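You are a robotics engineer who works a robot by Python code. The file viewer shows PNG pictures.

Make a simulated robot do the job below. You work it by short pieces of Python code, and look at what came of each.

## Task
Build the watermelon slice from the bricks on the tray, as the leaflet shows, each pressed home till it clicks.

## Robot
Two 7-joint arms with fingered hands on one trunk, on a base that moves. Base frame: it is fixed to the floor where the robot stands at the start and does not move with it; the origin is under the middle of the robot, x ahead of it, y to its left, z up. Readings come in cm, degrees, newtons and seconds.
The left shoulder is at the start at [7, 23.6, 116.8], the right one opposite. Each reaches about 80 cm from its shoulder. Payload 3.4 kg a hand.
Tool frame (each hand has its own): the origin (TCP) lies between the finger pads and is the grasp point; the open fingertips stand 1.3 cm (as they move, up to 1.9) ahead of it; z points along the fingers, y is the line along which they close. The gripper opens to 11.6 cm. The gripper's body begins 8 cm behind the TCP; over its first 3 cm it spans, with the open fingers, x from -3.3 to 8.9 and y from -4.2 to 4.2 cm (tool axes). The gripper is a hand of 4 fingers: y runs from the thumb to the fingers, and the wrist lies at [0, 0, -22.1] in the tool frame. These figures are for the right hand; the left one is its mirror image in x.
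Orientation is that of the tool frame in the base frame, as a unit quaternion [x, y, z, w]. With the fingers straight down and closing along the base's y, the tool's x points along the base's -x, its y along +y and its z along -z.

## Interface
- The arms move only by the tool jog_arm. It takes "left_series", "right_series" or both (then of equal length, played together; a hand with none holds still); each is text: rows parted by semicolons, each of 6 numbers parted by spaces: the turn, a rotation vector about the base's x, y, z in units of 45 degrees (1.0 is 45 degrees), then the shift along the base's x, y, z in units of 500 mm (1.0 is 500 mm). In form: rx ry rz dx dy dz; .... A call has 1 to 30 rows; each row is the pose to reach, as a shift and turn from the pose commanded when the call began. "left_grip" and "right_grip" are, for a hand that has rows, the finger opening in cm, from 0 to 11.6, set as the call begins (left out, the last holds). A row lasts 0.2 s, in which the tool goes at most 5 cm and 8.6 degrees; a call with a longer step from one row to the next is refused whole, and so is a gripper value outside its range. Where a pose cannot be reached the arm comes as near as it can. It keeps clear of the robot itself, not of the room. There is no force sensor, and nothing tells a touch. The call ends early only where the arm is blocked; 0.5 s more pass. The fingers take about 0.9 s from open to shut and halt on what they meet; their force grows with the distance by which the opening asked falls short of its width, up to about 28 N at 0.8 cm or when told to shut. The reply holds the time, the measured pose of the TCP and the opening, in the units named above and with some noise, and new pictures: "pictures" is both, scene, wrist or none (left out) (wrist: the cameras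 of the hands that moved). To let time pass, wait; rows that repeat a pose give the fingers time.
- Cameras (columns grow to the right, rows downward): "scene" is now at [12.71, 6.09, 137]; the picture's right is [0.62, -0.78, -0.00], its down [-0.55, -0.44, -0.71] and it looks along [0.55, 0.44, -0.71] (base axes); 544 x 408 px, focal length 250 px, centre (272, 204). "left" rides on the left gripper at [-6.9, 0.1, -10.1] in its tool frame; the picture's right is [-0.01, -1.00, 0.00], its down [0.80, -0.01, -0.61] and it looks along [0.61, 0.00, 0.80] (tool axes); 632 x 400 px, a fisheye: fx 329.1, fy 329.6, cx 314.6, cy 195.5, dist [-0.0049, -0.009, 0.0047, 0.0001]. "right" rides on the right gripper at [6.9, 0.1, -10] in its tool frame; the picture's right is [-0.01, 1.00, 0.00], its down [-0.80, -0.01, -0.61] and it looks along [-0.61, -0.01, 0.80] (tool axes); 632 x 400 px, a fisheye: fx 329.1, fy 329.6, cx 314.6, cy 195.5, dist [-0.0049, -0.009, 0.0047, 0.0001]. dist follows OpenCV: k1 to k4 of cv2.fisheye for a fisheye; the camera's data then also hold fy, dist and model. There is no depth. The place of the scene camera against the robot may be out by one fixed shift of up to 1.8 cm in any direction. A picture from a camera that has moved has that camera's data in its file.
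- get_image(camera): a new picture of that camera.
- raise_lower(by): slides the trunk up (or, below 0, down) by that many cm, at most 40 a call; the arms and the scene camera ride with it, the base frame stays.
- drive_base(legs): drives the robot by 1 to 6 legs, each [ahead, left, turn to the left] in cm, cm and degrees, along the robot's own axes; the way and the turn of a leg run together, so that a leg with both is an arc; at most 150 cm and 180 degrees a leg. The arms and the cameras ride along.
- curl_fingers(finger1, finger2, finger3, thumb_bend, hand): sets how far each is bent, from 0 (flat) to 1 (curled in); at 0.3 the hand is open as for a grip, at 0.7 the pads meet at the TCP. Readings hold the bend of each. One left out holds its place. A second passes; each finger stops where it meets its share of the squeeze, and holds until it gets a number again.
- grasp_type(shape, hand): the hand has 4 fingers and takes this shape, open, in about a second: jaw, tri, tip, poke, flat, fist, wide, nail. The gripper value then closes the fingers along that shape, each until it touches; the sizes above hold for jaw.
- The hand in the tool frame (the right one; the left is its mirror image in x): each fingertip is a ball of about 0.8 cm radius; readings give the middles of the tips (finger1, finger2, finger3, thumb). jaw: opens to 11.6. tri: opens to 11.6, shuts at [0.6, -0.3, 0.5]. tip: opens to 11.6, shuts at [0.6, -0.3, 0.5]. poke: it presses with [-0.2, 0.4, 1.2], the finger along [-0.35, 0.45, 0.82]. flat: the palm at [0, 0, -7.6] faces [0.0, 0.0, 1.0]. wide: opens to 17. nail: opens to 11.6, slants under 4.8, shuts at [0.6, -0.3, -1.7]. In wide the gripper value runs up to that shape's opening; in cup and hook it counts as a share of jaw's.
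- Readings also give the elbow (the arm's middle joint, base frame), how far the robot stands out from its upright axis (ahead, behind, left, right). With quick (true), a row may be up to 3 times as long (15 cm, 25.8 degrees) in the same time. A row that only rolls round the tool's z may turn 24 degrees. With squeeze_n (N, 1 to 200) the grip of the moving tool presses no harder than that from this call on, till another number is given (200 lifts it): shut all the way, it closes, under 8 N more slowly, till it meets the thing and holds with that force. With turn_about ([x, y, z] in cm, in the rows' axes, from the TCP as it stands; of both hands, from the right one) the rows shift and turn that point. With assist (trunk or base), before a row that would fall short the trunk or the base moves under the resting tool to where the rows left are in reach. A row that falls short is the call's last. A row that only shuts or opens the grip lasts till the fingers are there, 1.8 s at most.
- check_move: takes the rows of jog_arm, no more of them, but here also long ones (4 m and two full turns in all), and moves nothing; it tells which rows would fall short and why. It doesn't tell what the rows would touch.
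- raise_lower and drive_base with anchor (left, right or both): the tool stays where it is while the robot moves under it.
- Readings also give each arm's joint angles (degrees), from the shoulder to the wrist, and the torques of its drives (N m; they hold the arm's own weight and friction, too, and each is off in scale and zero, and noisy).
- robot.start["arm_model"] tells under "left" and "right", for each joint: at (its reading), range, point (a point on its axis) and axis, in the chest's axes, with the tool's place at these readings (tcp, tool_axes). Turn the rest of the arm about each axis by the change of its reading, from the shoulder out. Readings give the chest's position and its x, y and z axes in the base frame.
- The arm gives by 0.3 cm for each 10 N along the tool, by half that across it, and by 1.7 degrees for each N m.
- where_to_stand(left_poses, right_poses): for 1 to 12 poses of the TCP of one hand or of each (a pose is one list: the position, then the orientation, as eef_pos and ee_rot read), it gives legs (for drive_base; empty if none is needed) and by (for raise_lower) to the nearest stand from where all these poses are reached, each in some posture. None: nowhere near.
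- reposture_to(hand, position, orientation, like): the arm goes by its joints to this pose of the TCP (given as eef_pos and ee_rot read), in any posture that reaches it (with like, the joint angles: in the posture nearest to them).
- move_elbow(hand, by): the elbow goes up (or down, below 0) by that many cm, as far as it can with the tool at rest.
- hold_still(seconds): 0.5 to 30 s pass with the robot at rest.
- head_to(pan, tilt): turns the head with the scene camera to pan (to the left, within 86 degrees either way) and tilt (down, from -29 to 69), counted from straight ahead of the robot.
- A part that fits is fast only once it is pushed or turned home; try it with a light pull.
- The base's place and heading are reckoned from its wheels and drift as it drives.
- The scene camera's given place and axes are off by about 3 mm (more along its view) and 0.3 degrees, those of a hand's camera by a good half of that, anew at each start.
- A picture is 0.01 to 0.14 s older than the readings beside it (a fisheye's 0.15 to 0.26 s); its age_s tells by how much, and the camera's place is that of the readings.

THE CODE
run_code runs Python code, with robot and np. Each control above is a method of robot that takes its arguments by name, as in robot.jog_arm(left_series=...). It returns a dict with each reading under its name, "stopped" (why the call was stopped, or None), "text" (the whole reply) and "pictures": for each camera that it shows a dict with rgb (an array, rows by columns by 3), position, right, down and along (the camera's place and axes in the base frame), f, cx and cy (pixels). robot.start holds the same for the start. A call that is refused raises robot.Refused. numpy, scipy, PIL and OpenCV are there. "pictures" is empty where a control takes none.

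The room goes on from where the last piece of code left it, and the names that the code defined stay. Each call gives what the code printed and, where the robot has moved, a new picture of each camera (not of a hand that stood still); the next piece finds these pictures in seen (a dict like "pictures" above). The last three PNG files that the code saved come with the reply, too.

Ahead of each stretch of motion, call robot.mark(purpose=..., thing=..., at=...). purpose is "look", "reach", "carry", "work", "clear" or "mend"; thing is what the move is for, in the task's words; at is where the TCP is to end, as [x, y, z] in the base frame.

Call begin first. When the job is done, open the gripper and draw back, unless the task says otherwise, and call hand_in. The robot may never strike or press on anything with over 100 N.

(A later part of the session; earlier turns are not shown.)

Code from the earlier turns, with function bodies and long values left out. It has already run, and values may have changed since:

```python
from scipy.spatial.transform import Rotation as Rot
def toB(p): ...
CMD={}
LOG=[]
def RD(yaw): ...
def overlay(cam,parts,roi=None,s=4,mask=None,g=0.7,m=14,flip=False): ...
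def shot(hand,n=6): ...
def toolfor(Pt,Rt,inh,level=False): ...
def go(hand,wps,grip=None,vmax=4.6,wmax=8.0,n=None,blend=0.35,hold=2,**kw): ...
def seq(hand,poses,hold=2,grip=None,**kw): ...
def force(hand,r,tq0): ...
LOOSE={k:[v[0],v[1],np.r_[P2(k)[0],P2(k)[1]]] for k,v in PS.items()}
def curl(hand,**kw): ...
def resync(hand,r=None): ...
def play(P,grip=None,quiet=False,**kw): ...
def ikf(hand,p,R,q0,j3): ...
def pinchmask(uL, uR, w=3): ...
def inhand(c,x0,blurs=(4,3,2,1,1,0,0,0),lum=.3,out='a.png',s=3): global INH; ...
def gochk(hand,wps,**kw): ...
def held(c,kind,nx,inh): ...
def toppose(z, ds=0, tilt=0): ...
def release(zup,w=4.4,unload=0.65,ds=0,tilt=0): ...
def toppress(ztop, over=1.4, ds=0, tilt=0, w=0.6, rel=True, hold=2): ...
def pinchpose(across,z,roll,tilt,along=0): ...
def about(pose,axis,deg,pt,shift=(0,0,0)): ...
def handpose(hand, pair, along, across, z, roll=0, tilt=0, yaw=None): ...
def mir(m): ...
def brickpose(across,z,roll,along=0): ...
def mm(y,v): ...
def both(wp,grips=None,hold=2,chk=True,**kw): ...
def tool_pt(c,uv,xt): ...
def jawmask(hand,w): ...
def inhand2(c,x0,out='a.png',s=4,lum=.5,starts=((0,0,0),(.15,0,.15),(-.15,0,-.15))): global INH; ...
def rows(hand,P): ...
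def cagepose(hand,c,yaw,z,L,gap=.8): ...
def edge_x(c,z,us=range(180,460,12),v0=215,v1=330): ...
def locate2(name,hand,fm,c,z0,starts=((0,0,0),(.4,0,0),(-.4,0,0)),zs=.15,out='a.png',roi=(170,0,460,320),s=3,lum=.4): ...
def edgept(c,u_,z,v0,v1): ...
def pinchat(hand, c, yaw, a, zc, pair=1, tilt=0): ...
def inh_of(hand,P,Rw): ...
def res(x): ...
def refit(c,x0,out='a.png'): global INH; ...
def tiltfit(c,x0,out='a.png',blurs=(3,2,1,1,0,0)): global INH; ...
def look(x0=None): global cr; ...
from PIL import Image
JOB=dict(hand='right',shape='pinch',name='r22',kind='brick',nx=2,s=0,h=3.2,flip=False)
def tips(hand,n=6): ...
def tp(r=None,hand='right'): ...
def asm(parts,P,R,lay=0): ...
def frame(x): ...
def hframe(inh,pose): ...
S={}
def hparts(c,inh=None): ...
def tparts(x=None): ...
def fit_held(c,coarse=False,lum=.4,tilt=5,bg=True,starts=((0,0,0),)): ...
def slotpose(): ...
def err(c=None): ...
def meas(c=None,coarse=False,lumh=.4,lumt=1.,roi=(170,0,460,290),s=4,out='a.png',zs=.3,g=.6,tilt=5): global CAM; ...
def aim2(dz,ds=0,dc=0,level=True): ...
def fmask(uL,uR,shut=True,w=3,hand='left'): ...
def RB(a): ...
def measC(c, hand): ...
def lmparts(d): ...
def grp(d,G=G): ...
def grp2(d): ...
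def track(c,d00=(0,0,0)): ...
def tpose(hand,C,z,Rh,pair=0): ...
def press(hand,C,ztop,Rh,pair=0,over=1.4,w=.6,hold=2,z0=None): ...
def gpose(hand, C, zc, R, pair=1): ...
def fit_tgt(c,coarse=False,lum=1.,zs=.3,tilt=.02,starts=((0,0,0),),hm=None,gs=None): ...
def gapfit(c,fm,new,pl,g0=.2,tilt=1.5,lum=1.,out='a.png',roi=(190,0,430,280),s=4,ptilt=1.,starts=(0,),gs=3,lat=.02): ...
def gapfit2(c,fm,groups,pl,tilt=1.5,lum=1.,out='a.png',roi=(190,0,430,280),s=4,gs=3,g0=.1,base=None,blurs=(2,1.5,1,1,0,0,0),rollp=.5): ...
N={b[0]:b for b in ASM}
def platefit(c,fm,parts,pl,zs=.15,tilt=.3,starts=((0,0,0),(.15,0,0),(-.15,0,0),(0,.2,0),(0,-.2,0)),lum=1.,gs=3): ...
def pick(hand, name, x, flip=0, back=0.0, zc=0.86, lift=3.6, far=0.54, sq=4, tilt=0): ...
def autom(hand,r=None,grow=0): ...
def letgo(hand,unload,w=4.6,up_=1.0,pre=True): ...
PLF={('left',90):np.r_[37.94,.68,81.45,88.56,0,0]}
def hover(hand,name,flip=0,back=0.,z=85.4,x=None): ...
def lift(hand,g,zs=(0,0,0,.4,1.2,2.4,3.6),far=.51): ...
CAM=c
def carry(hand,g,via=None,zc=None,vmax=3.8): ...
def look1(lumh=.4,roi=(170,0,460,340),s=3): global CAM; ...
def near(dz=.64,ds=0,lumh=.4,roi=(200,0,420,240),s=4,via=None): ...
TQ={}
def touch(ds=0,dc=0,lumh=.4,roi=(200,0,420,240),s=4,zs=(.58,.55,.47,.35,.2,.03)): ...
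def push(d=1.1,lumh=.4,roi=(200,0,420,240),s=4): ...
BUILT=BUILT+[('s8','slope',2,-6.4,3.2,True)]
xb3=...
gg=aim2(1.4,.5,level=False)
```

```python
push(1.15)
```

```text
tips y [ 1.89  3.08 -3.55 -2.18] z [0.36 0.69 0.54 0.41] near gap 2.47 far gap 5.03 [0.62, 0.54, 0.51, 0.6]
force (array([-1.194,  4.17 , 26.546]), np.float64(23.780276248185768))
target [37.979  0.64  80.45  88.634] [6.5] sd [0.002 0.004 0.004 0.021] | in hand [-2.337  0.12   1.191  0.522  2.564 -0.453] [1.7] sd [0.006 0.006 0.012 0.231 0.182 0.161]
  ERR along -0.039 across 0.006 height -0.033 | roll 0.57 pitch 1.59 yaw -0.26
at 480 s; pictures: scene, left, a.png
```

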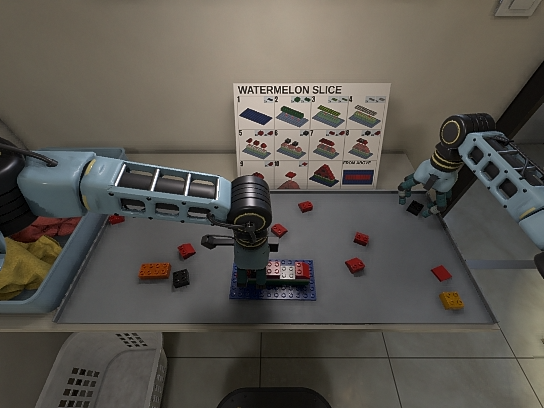

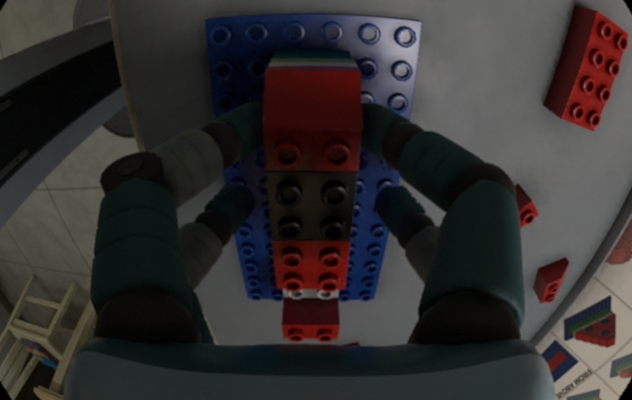

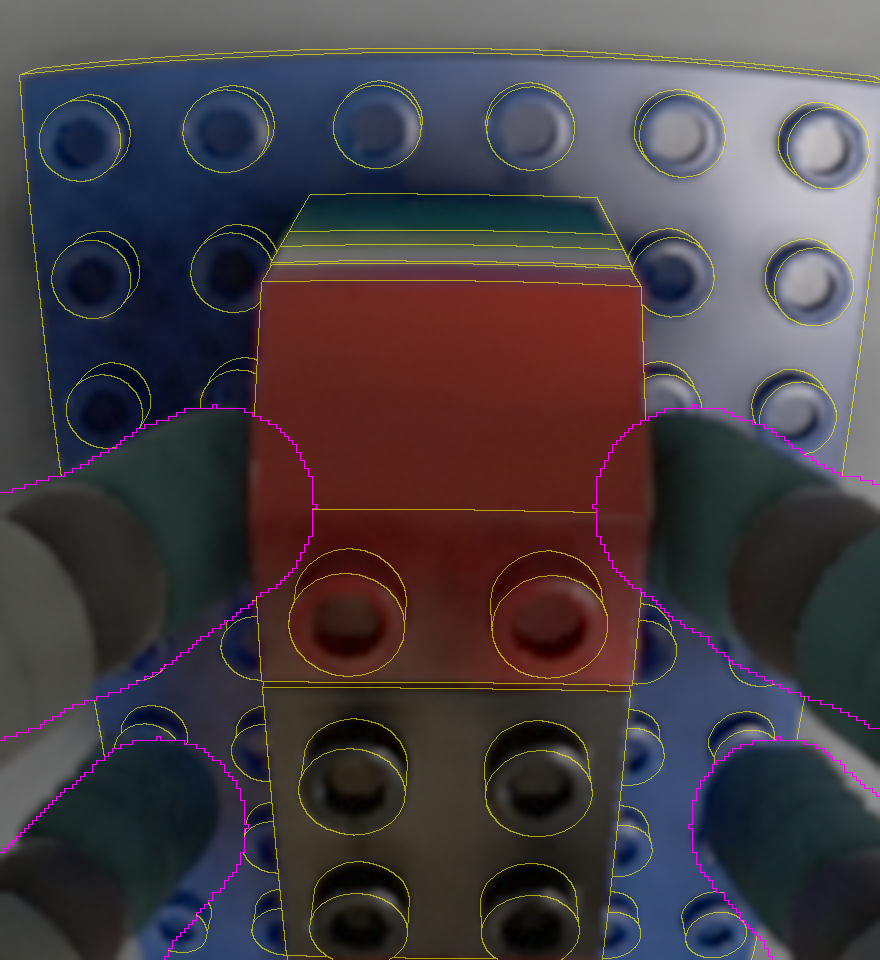

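```python
N['s2']=('s2','slope',2,6.4,3.2,False); BUILT.append(N['s2'])
gh=gpose('left',LOOSE['r24'][2][:2],85.0,RD(81.6),pair=0)
robot.mark(purpose='clear',thing='red slope brick',at=toB(CMD['left'][0]+[0,0,3]).tolist())
letgo('left',.9,w=5.7,up_=2.2,pre=False)
c=shot('left',8); fmL=autom('left')
Image.fromarray(c['rgb'] if 'rgb' in c else c['im']).save('b.png') if False else None
pl=platefit(c,fmL,BUILT,np.r_[PLF['left',90]])
xx=gapfit2(c,fmL,[[N['s2']]],pl,base=BUILT[:-1])
PLF['left',90]=np.r_[pl[:4],0,0]
print(CMD['left'][0],gh[0])
```

```text
tips y [ 3.71  3.68 -3.68 -3.68] z [0.51 0.48 0.42 0.37] near gap 5.79 far gap 5.76 [0.5, 0.5, 0.5, 0.5]
plate alone [37.983  0.637 81.626 88.513  0.402  0.316] [6.0] [0.003 0.005 0.009 0.031 0.052 0.078]
plate [37.977  0.643 81.647 88.553  0.421  0.171] [5.9]
   s2 gap 0.044 +- 0.018 pitch 1.15 +- 0.26 roll -0.12
[38.201  4.643 88.015] [53.896  8.854 85.5  ]
at 481 s; pictures: scene, left, a.png
```

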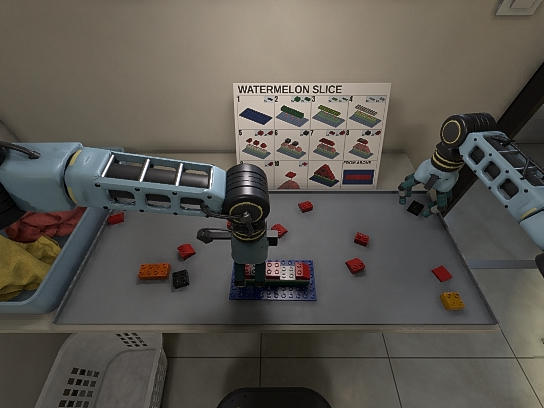

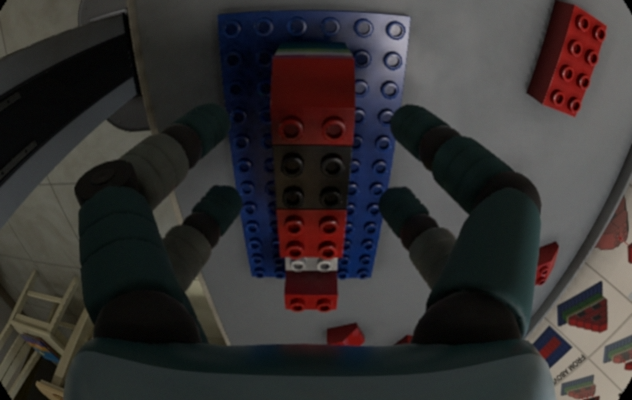

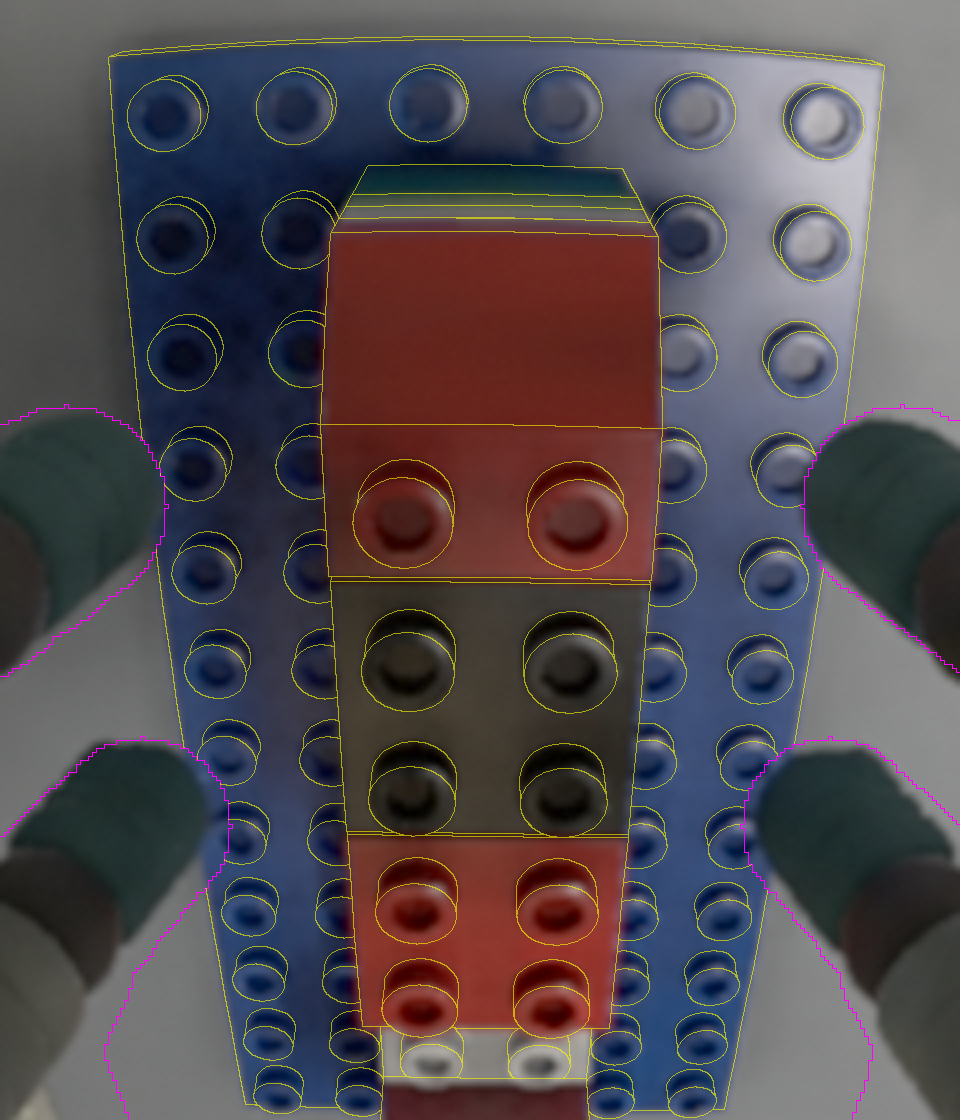

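```python
PLF['left',90][2]=81.45
p,R=CMD['left']
robot.mark(purpose='reach',thing='red 2x4 brick',at=toB(gh[0]).tolist())
gochk('left',[(p+[.2,0,1.6],R),(np.array([45,6.5,89.6]),RD(85)),(gh[0]+[-1,-.2,1.5],gh[1]),gh],grip=4.6,vmax=4,hold=2)
c=shot('left',8); xr=locate2('r24','left',autom('left'),c,80.7,lum=.3,out='b.png',roi=(170,60,460,380))
robot.mark(purpose='reach',thing='black 2x2 brick',at=toB(np.r_[xb3[:2],82]).tolist())
g=pick('right','bk3',xb3,flip=0)
S.clear(); S.update(hand='right',held=[('bk3','brick',2,0,0,False)],inh=np.array([2.1,.2,1.3,0,0,0.]),tp='model',tx=np.array(PLF['right',90],float),slot=(-3.2,3.2,True)); JOB['hand']='right'
robot.mark(purpose='carry',thing='black 2x2 brick',at=toB(np.array([38.2,-2.5,88.])).tolist())
lift('right',g,far=.47)
c=shot('right',8); S['fm']=autom('right'); f=fit_held(c,True,bg=False,lum=1); print(f['x'],f['rms'])
Image.fromarray(overlay(c,hparts(c),roi=(170,0,460,290),s=3,mask=S['fm'],g=.6)).save('a.png')
```

```text
left t 483.1 cmd [53.896  8.854 85.5  ] yaw 81.6 dev [ 0.032 -0.045  0.01 ] [-0.1  0.1  0. ] w 4.61 
   q [87.9, 20.1, -103.8, 72.7, -87.6, 75.4, 44.2] tq [14.54, -0.88, 5.25, -0.74, -0.05, -0.16, 0.17]
locate r24 [53.246  9.437 81.069 80.663] moved [-0.504  0.41  -0.578] [2.1]
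   tips y [ 2.4   1.17 -1.12 -2.2 ] z [0.48 0.47 0.47 0.5 ] near gap 3.00 far gap 0.69 [0.59, 0.68, 0.68, 0.62]
   tips y [ 2.32  0.36 -0.62 -1.74] z [0.4  0.3  0.32 0.32] near gap 2.46 far gap -0.62 [0.6, 0.72, 0.71, 0.62]
   tips y [ 2.19  3.08 -3.27 -1.91] z [0.46 0.57 0.61 0.31] near gap 2.50 far gap 4.75 [0.6, 0.54, 0.53, 0.62]
[ 2.312  0.21   1.333 -0.79  -0.509  0.304] [3.9]
at 489 s; pictures: scene, right, left, b.png, a.png
```

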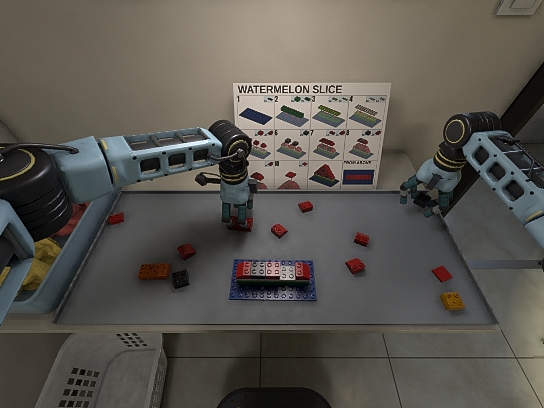

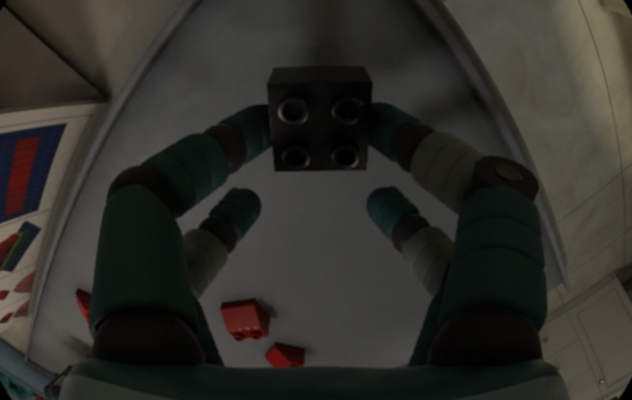

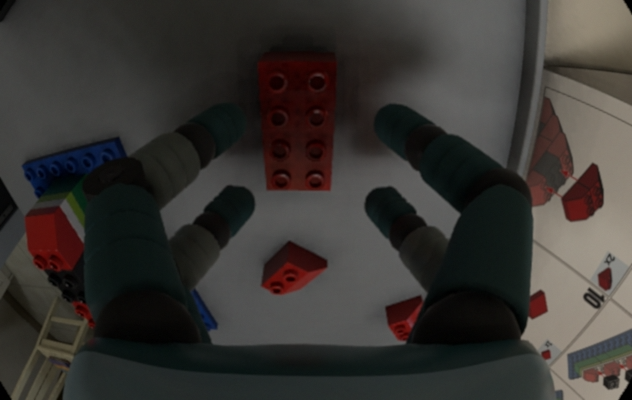

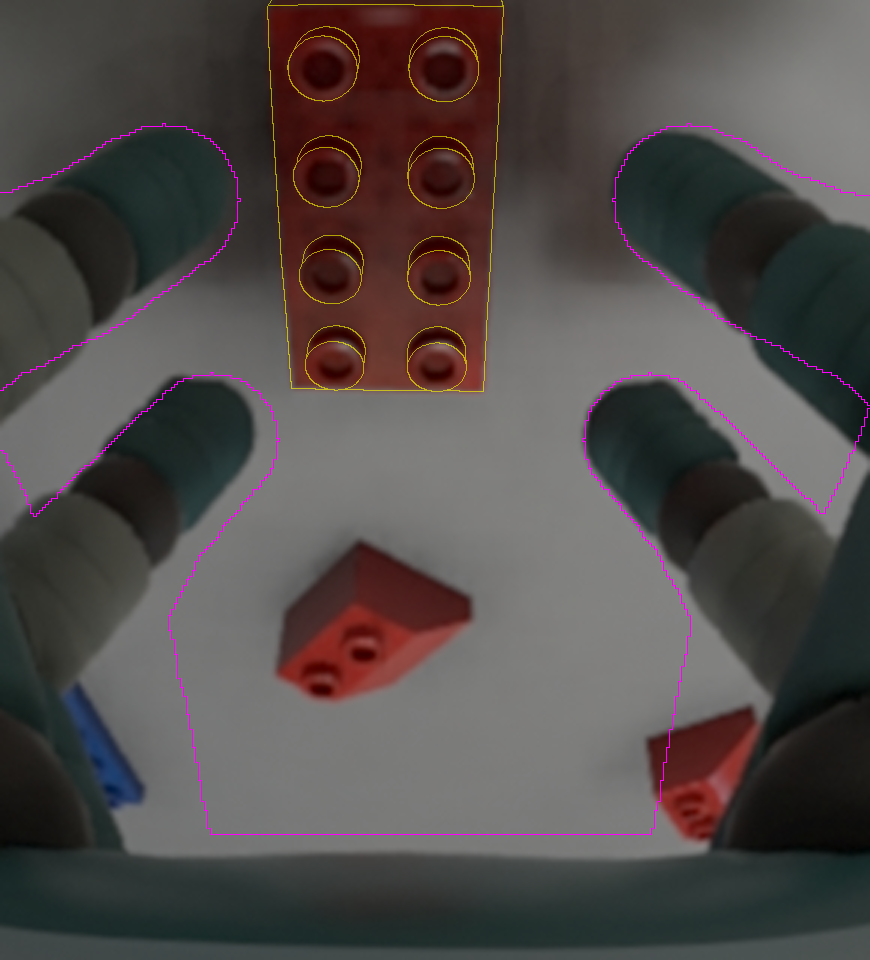

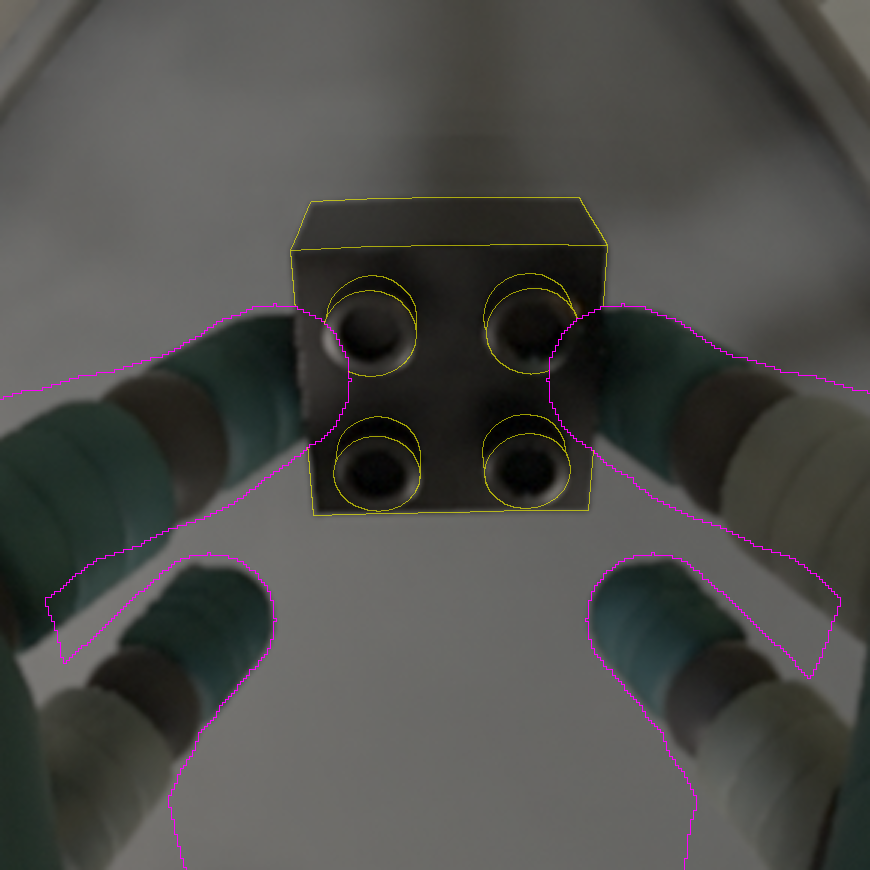

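```python
gg=aim2(2.9,0,level=False); print(gg[0],CMD['right'][0])
carry('right',gg,zc=gg[0][2]+1.5)
look1(lumh=1)
```

```text
[37.854 -4.817 89.21 ] [ 57.21  -38.507  86.158]
right t 492.8 cmd [37.854 -4.817 89.21 ] yaw -91.4 dev [ 0.027  0.055 -0.07 ] [ 0.1 -0.   0.1] w 2.56 
   q [64.9, 28.8, -75.9, 114.9, 69.6, -99.4, 82.8] tq [10.01, -0.47, 5.21, 2.22, -0.01, 0.21, 0.02]
   tips y [ 2.19  3.2  -3.27 -1.91] z [0.46 0.48 0.61 0.31] near gap 2.50 far gap 4.87 [0.61, 0.54, 0.53, 0.62]
target [38.295  0.569 81.75  88.5  ] [6.3] sd [0.003 0.005 0.012 0.066] | in hand [ 2.302  0.222  1.35  -0.167 -1.402  0.34 ] [5.0] sd [0.01  0.008 0.015 0.212 0.163 0.147]
  ERR along -0.121 across -0.064 height 2.935 | roll 0.63 pitch -0.91 yaw 0.43
at 493 s; pictures: scene, right, a.png
```

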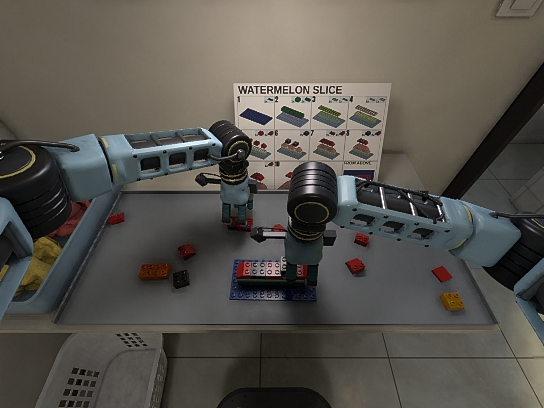

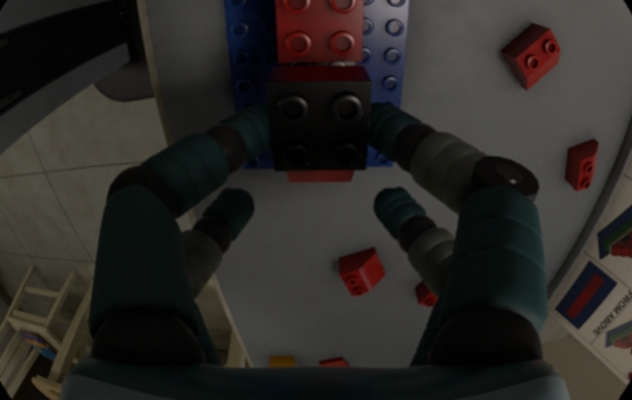

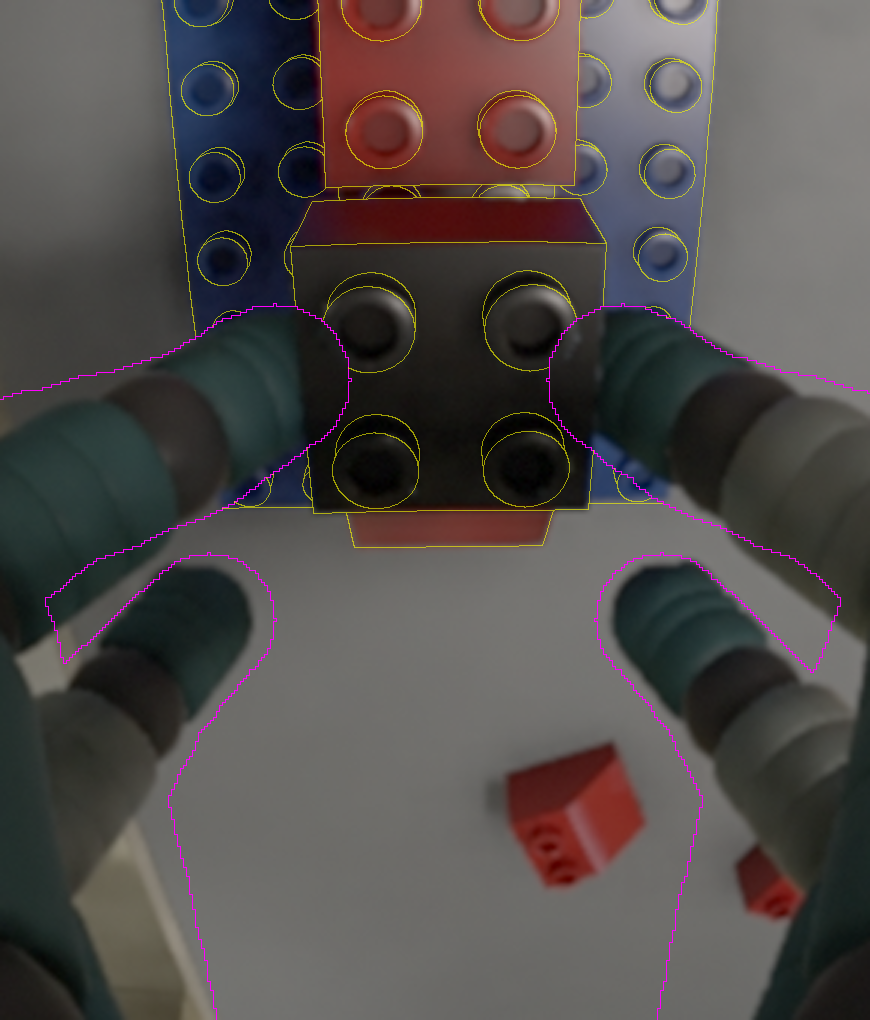

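```python
def aim3(dz,ds=0,dc=0,pitch=0,roll=0):
    Pt,Rt=slotpose(); p,R=toolfor(Pt+Rt[:,0]*ds+Rt[:,1]*dc,Rt@Rot.from_rotvec(np.radians([roll,pitch,0])).as_matrix(),S['inh'],False); return p+[0,0,dz],R
S['inh'][3:5]=[-.4,-1.0]
go('right',[aim3(2.25,.17,0,-5)],vmax=.4,wmax=2.5,hold=4,quiet=True)
meas(shot('right',8),lumh=1,roi=(200,0,420,240),s=4,zs=.2)
```

```text
target [38.252  0.637 81.774 88.427] [5.4] sd [0.003 0.005 0.012 0.056] | in hand [ 2.295  0.204  1.371 -0.593 -1.157  0.073] [4.7] sd [0.009 0.006 0.013 0.197 0.184 0.127]
  ERR along 0.242 across 0.028 height 2.206 | roll -0.16 pitch -5.18 yaw -0.20
at 494 s; pictures: scene, right, a.png
```

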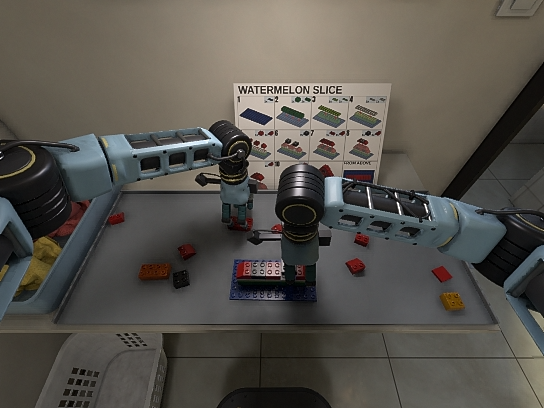

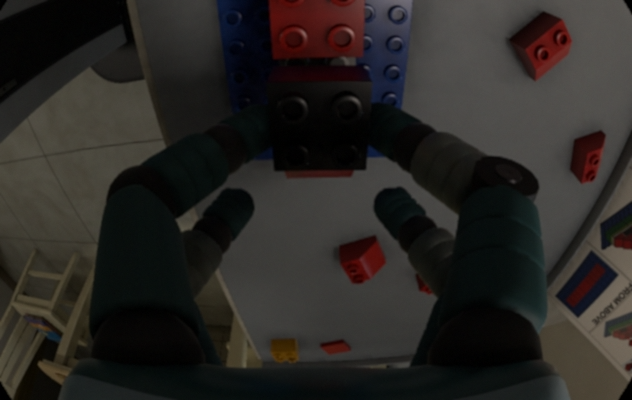

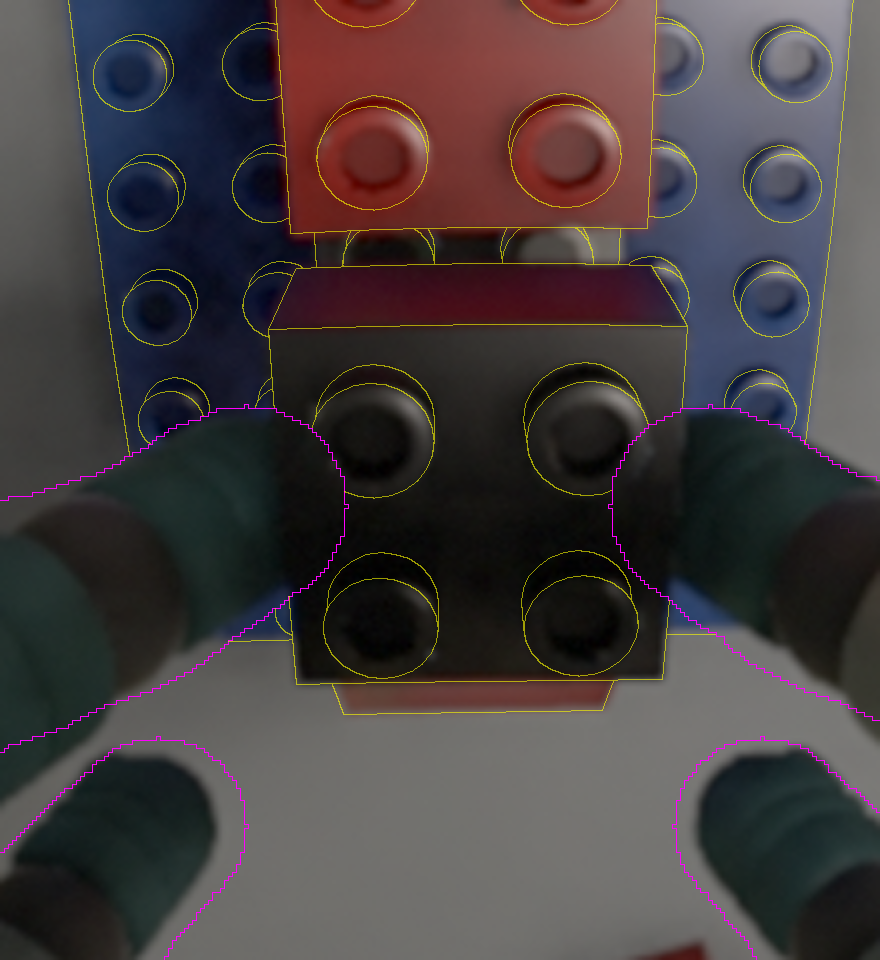

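```python
robot.mark(purpose='work',thing='black 2x2 brick',at=toB(aim2(0,level=False)[0]).tolist())
TQ['right']=np.array(LOG[-1]['right_joint torques'])
r=seq('right',[aim3(2.05,.2,0,-5),aim3(1.92,.14,0,-5),aim3(1.91,0,0,-5),aim3(1.90,-.12,0,-5),aim3(1.78,-.12,0,-4.5),aim3(1.55,-.10,0,-3.5)],hold=3,quiet=True)
print(force('right',r,TQ['right']))
meas(shot('right',8),lumh=1,roi=(200,0,420,240),s=4,zs=.2)
```

```text
(array([ 0.377, -1.812,  1.343]), np.float64(0.8232349180769728))
target [38.215  0.774 81.681 88.769] [5.5] sd [0.003 0.004 0.009 0.046] | in hand [ 2.238  0.212  1.409 -0.425 -2.215  0.49 ] [3.7] sd [0.009 0.01  0.013 0.274 0.183 0.165]
  ERR along 0.093 across 0.030 height 1.609 | roll 0.12 pitch -4.57 yaw 0.07
at 496 s; pictures: scene, right, a.png
```

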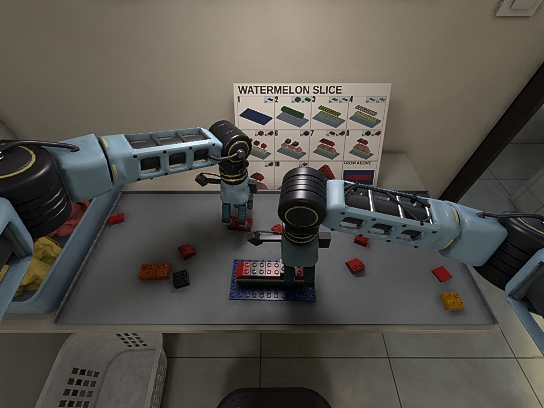

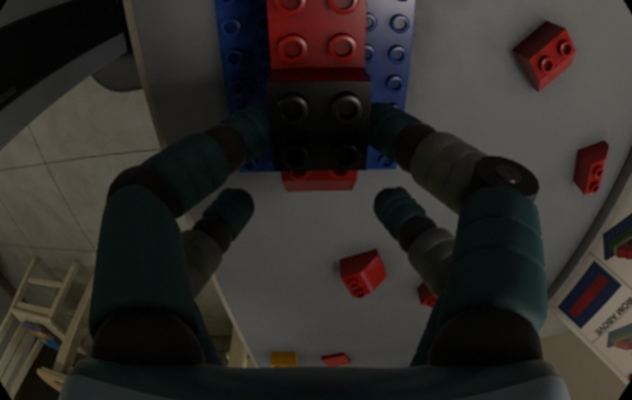

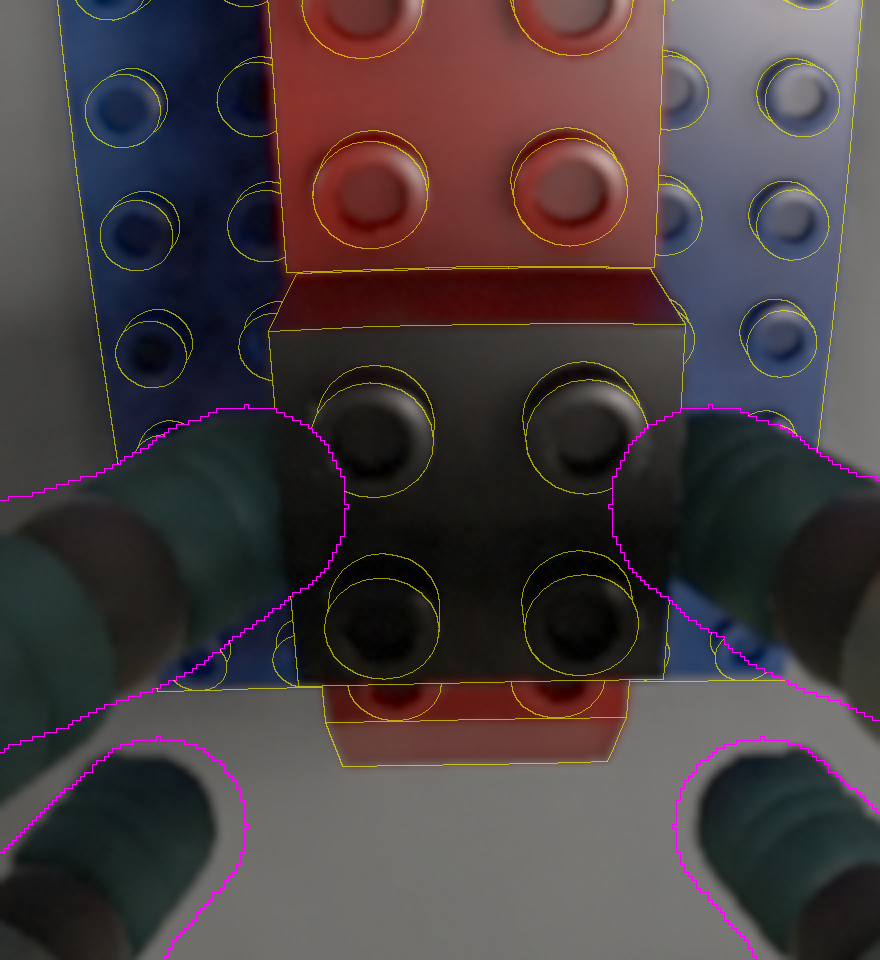

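```python
S['inh']=np.array([2.285,.208,1.38,-.5,-1.2,.3])
print(err())
r=seq('right',[aim3(1.35,.03,0,-2.6),aim3(1.1,.02,0,-1.4),aim3(.85,.01,0,-.5),aim3(.64,0,0,0)],hold=4,quiet=True)
print(force('right',r,TQ['right']))
meas(shot('right',8),lumh=1,roi=(200,0,420,240),s=4,zs=.2)
```

```text
ERR along 0.045 across 0.026 height 1.635 | roll 0.06 pitch -3.55 yaw -0.11
(array([0.045, 0.026, 1.635]), array([ 0.057, -3.553, -0.112]))
(array([ 0.138, -0.278,  0.003]), np.float64(-0.034142383029074914))
target [38.255  0.828 81.792 88.864] [6.0] sd [0.002 0.004 0.008 0.04 ] | in hand [ 1.84   0.304  1.821  1.437 -7.882  1.024] [3.9] sd [0.009 0.015 0.024 0.38  0.192 0.15 ]
  ERR along 0.490 across 0.051 height 0.080 | roll 1.95 pitch -6.69 yaw 0.58
at 498 s; pictures: scene, right, a.png
```

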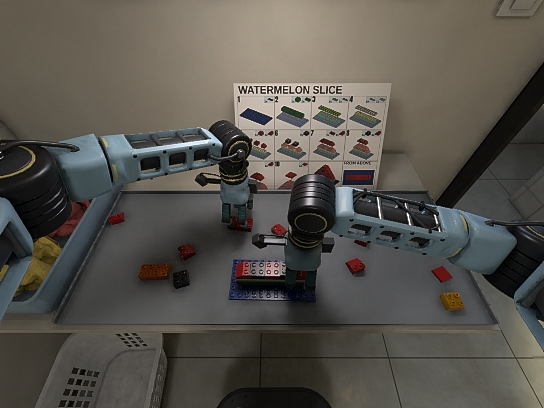

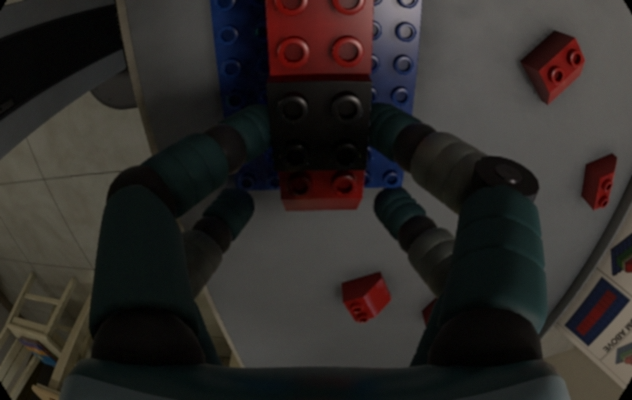

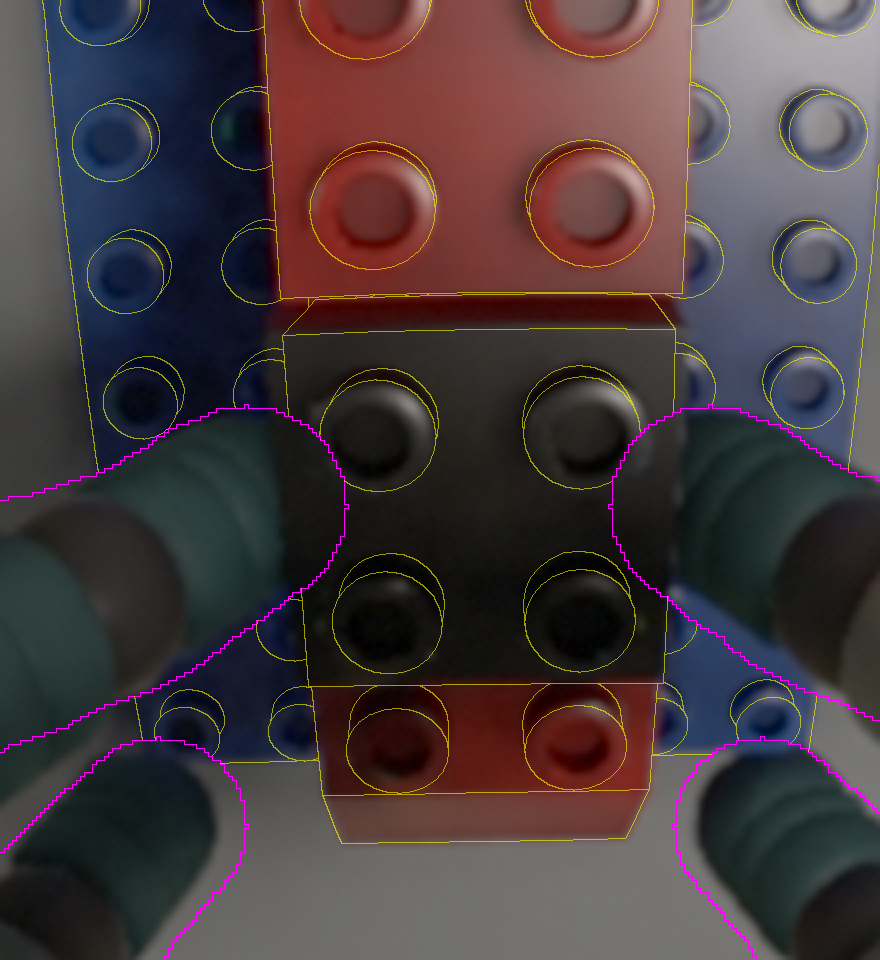

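```python
S['inh']=np.array([2.285,.208,1.38,-.5,-1.2,.3]); c=CAM
f=fit_tgt(c,False,1.,.2); print(f['x'],f['rms']); err(c)
```

```text
[38.252  0.825 81.785 88.88   0.041  0.036] [6.1]
  ERR along 0.051 across -0.044 height 0.536 | roll 0.03 pitch 0.01 yaw -0.11
at 498 s; pictures: none, as the robot has not moved
```

```python
h='right'; TQ[h]=np.array(LOG[-1][h+'_joint torques'])
r=seq(h,[aim3(z,.04,0) for z in (.52,.45,.33,.2,.03)],hold=3,quiet=True); print('force',force(h,r,TQ[h]))
S['tx'][2]-=.2; c=shot(h,8); CAM=c
f=fit_tgt(c,False,1.,.5); print(f['x'],f['rms']); err(c)
N['bk3']=('bk3','brick',2,-3.2,3.2,False)
xx=gapfit2(c,S['fm'],[[N['bk3']]],S['tx'],g0=.3,roi=(200,0,420,240))
```

```text
force (array([0.149, 0.202, 4.309]), np.float64(4.486333845531121))
[38.264  0.843 81.598 88.66   0.042  0.04 ] [6.1]
  ERR along 0.058 across 0.000 height 0.217 | roll 0.00 pitch -0.00 yaw 0.22
plate [38.252  0.876 81.646 88.663  0.407  0.267] [5.5]
   bk3 gap 0.317 +- 0.017 pitch 0.08 +- 0.21 roll -0.35
at 500 s; pictures: scene, right, a.png
```

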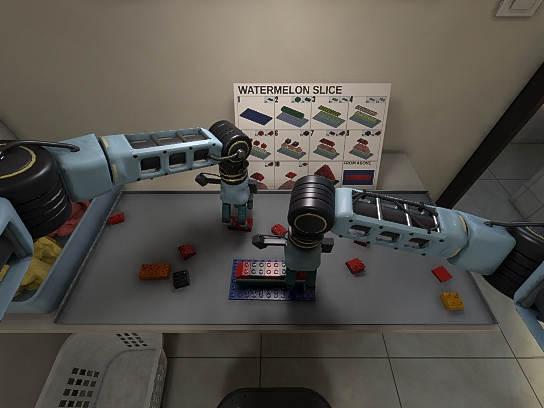

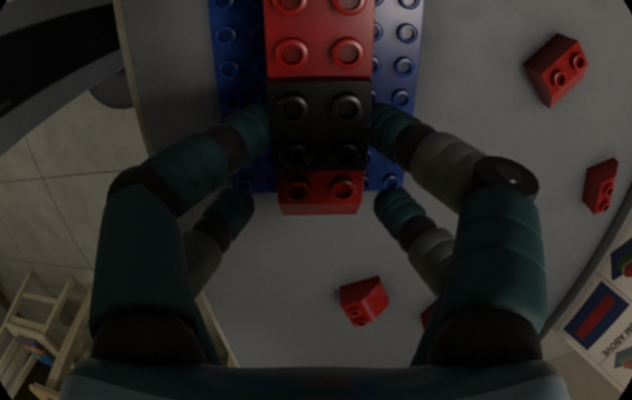

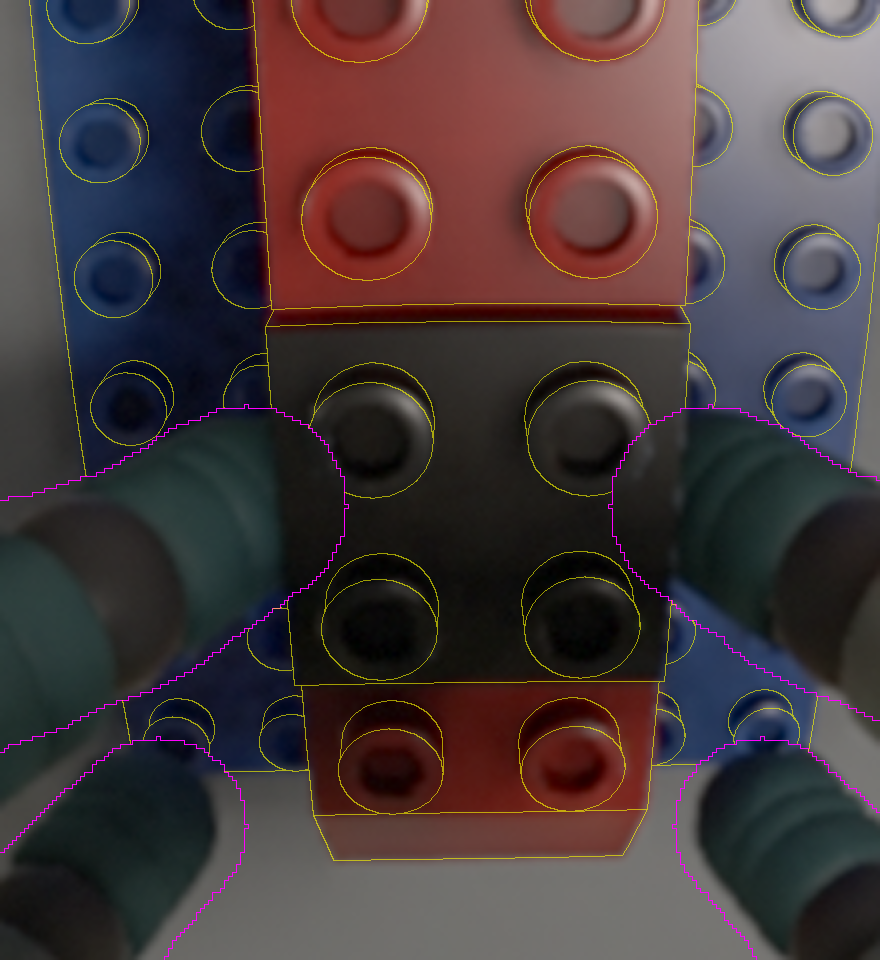

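```python
h='right'; p,R=CMD[h]; d=1.25; n=5
r=seq(h,[(p-[0,0,d*(i+1)/n],R) for i in range(n)],hold=2,quiet=True); tp(hand=h); print('force',force(h,r,TQ[h]))
S['tx'][2]-=.7; c=shot(h,8); CAM=c; S['fm']=autom(h)
f=fit_tgt(c,False,1.,.5,starts=((0,0,0),(0,0,.25),(0,0,-.25))); print(f['x'],f['rms']); err(c)
xx=gapfit2(c,S['fm'],[[N['bk3']]],S['tx'],g0=.1,roi=(200,0,420,240))
```

```text
tips y [ 2.19  3.2  -3.27 -1.71] z [0.46 0.48 0.61 0.37] near gap 2.30 far gap 4.87 [0.6, 0.54, 0.53, 0.62]
force (array([ 3.383, -1.705, 21.809]), np.float64(23.02814174393995))
[38.29   0.823 80.861 88.74  -0.028  0.059] [6.3]
  ERR along 0.043 across -0.031 height -0.300 | roll 0.02 pitch 0.07 yaw 0.14
plate [38.266  0.797 80.823 88.738 -0.314  0.472] [5.9]
   bk3 gap 0.039 +- 0.019 pitch -2.83 +- 0.24 roll -0.26
at 501 s; pictures: scene, right, a.png
```

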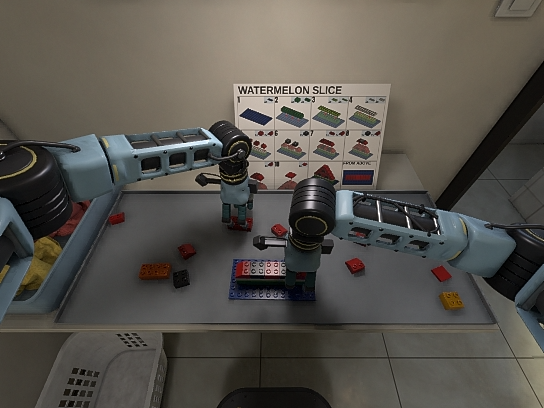

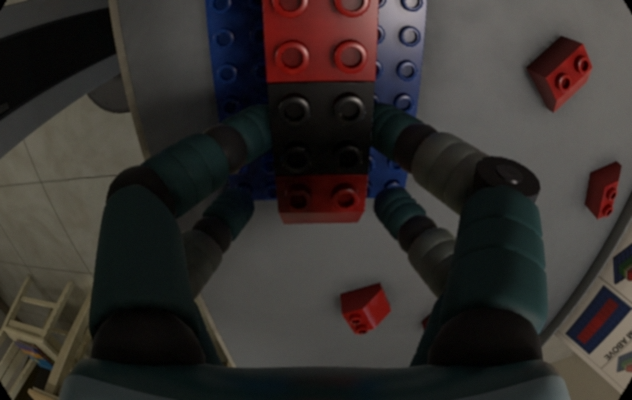

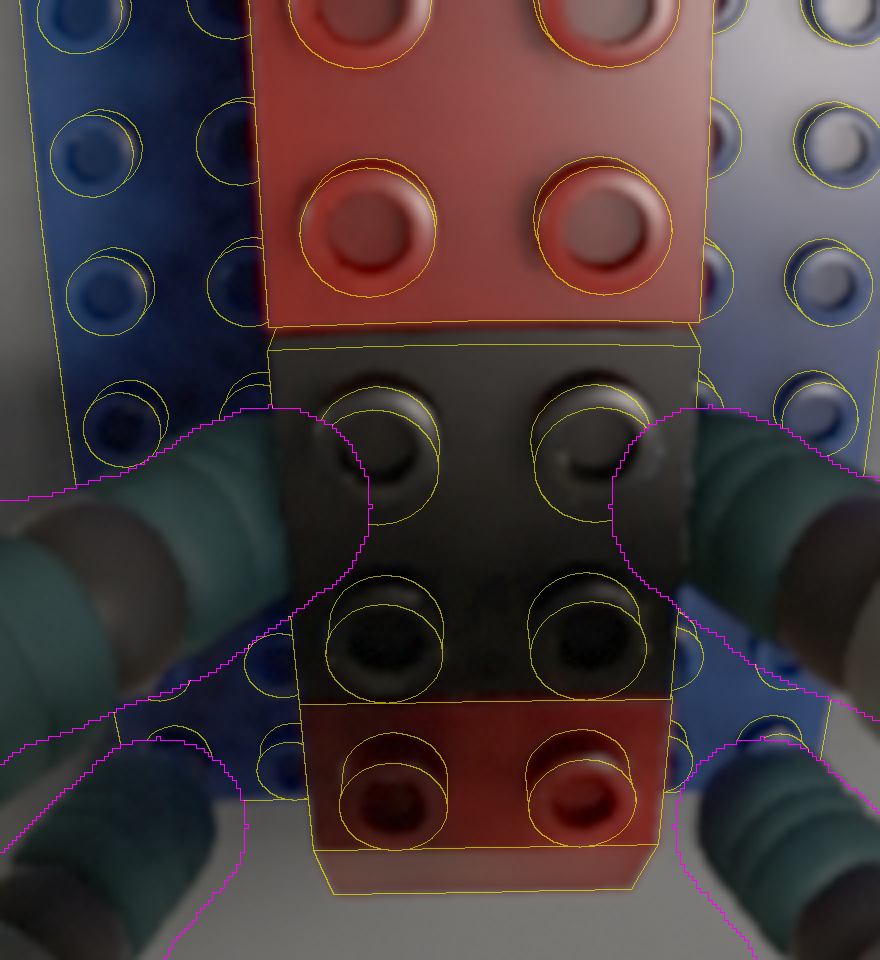

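```python
BUILT.append(N['bk3'])
robot.mark(purpose='clear',thing='black 2x2 brick',at=toB(CMD['right'][0]+[0,0,4]).tolist())
letgo('right',.95,w=5.5,up_=3.2,pre=False)
c=shot('right',8); fmR=autom('right')
pl=platefit(c,fmR,BUILT,np.r_[S['tx'][:2],81.8,S['tx'][3],0,0])
xx=gapfit2(c,fmR,[[N['bk3']]],pl,base=BUILT[:-1],g0=0)
PLF['right',90]=np.r_[pl[:2],81.8,pl[3],0,0]
print(CMD['right'][0])
```

```text
tips y [ 3.53  3.66 -3.63 -3.61] z [0.4  0.38 0.44 0.38] near gap 5.54 far gap 5.69 [0.51, 0.51, 0.51, 0.5]
plate alone [38.305  0.915 81.91  88.47   0.509  0.549] [5.3] [0.006 0.006 0.016 0.054 0.114 0.136]
plate [38.294  0.924 81.915 88.565  0.449  0.302] [5.2]
   bk3 gap -0.048 +- 0.025 pitch -3.77 +- 0.25 roll -0.37
[37.915 -4.725 89.391]
at 503 s; pictures: scene, right, a.png
```

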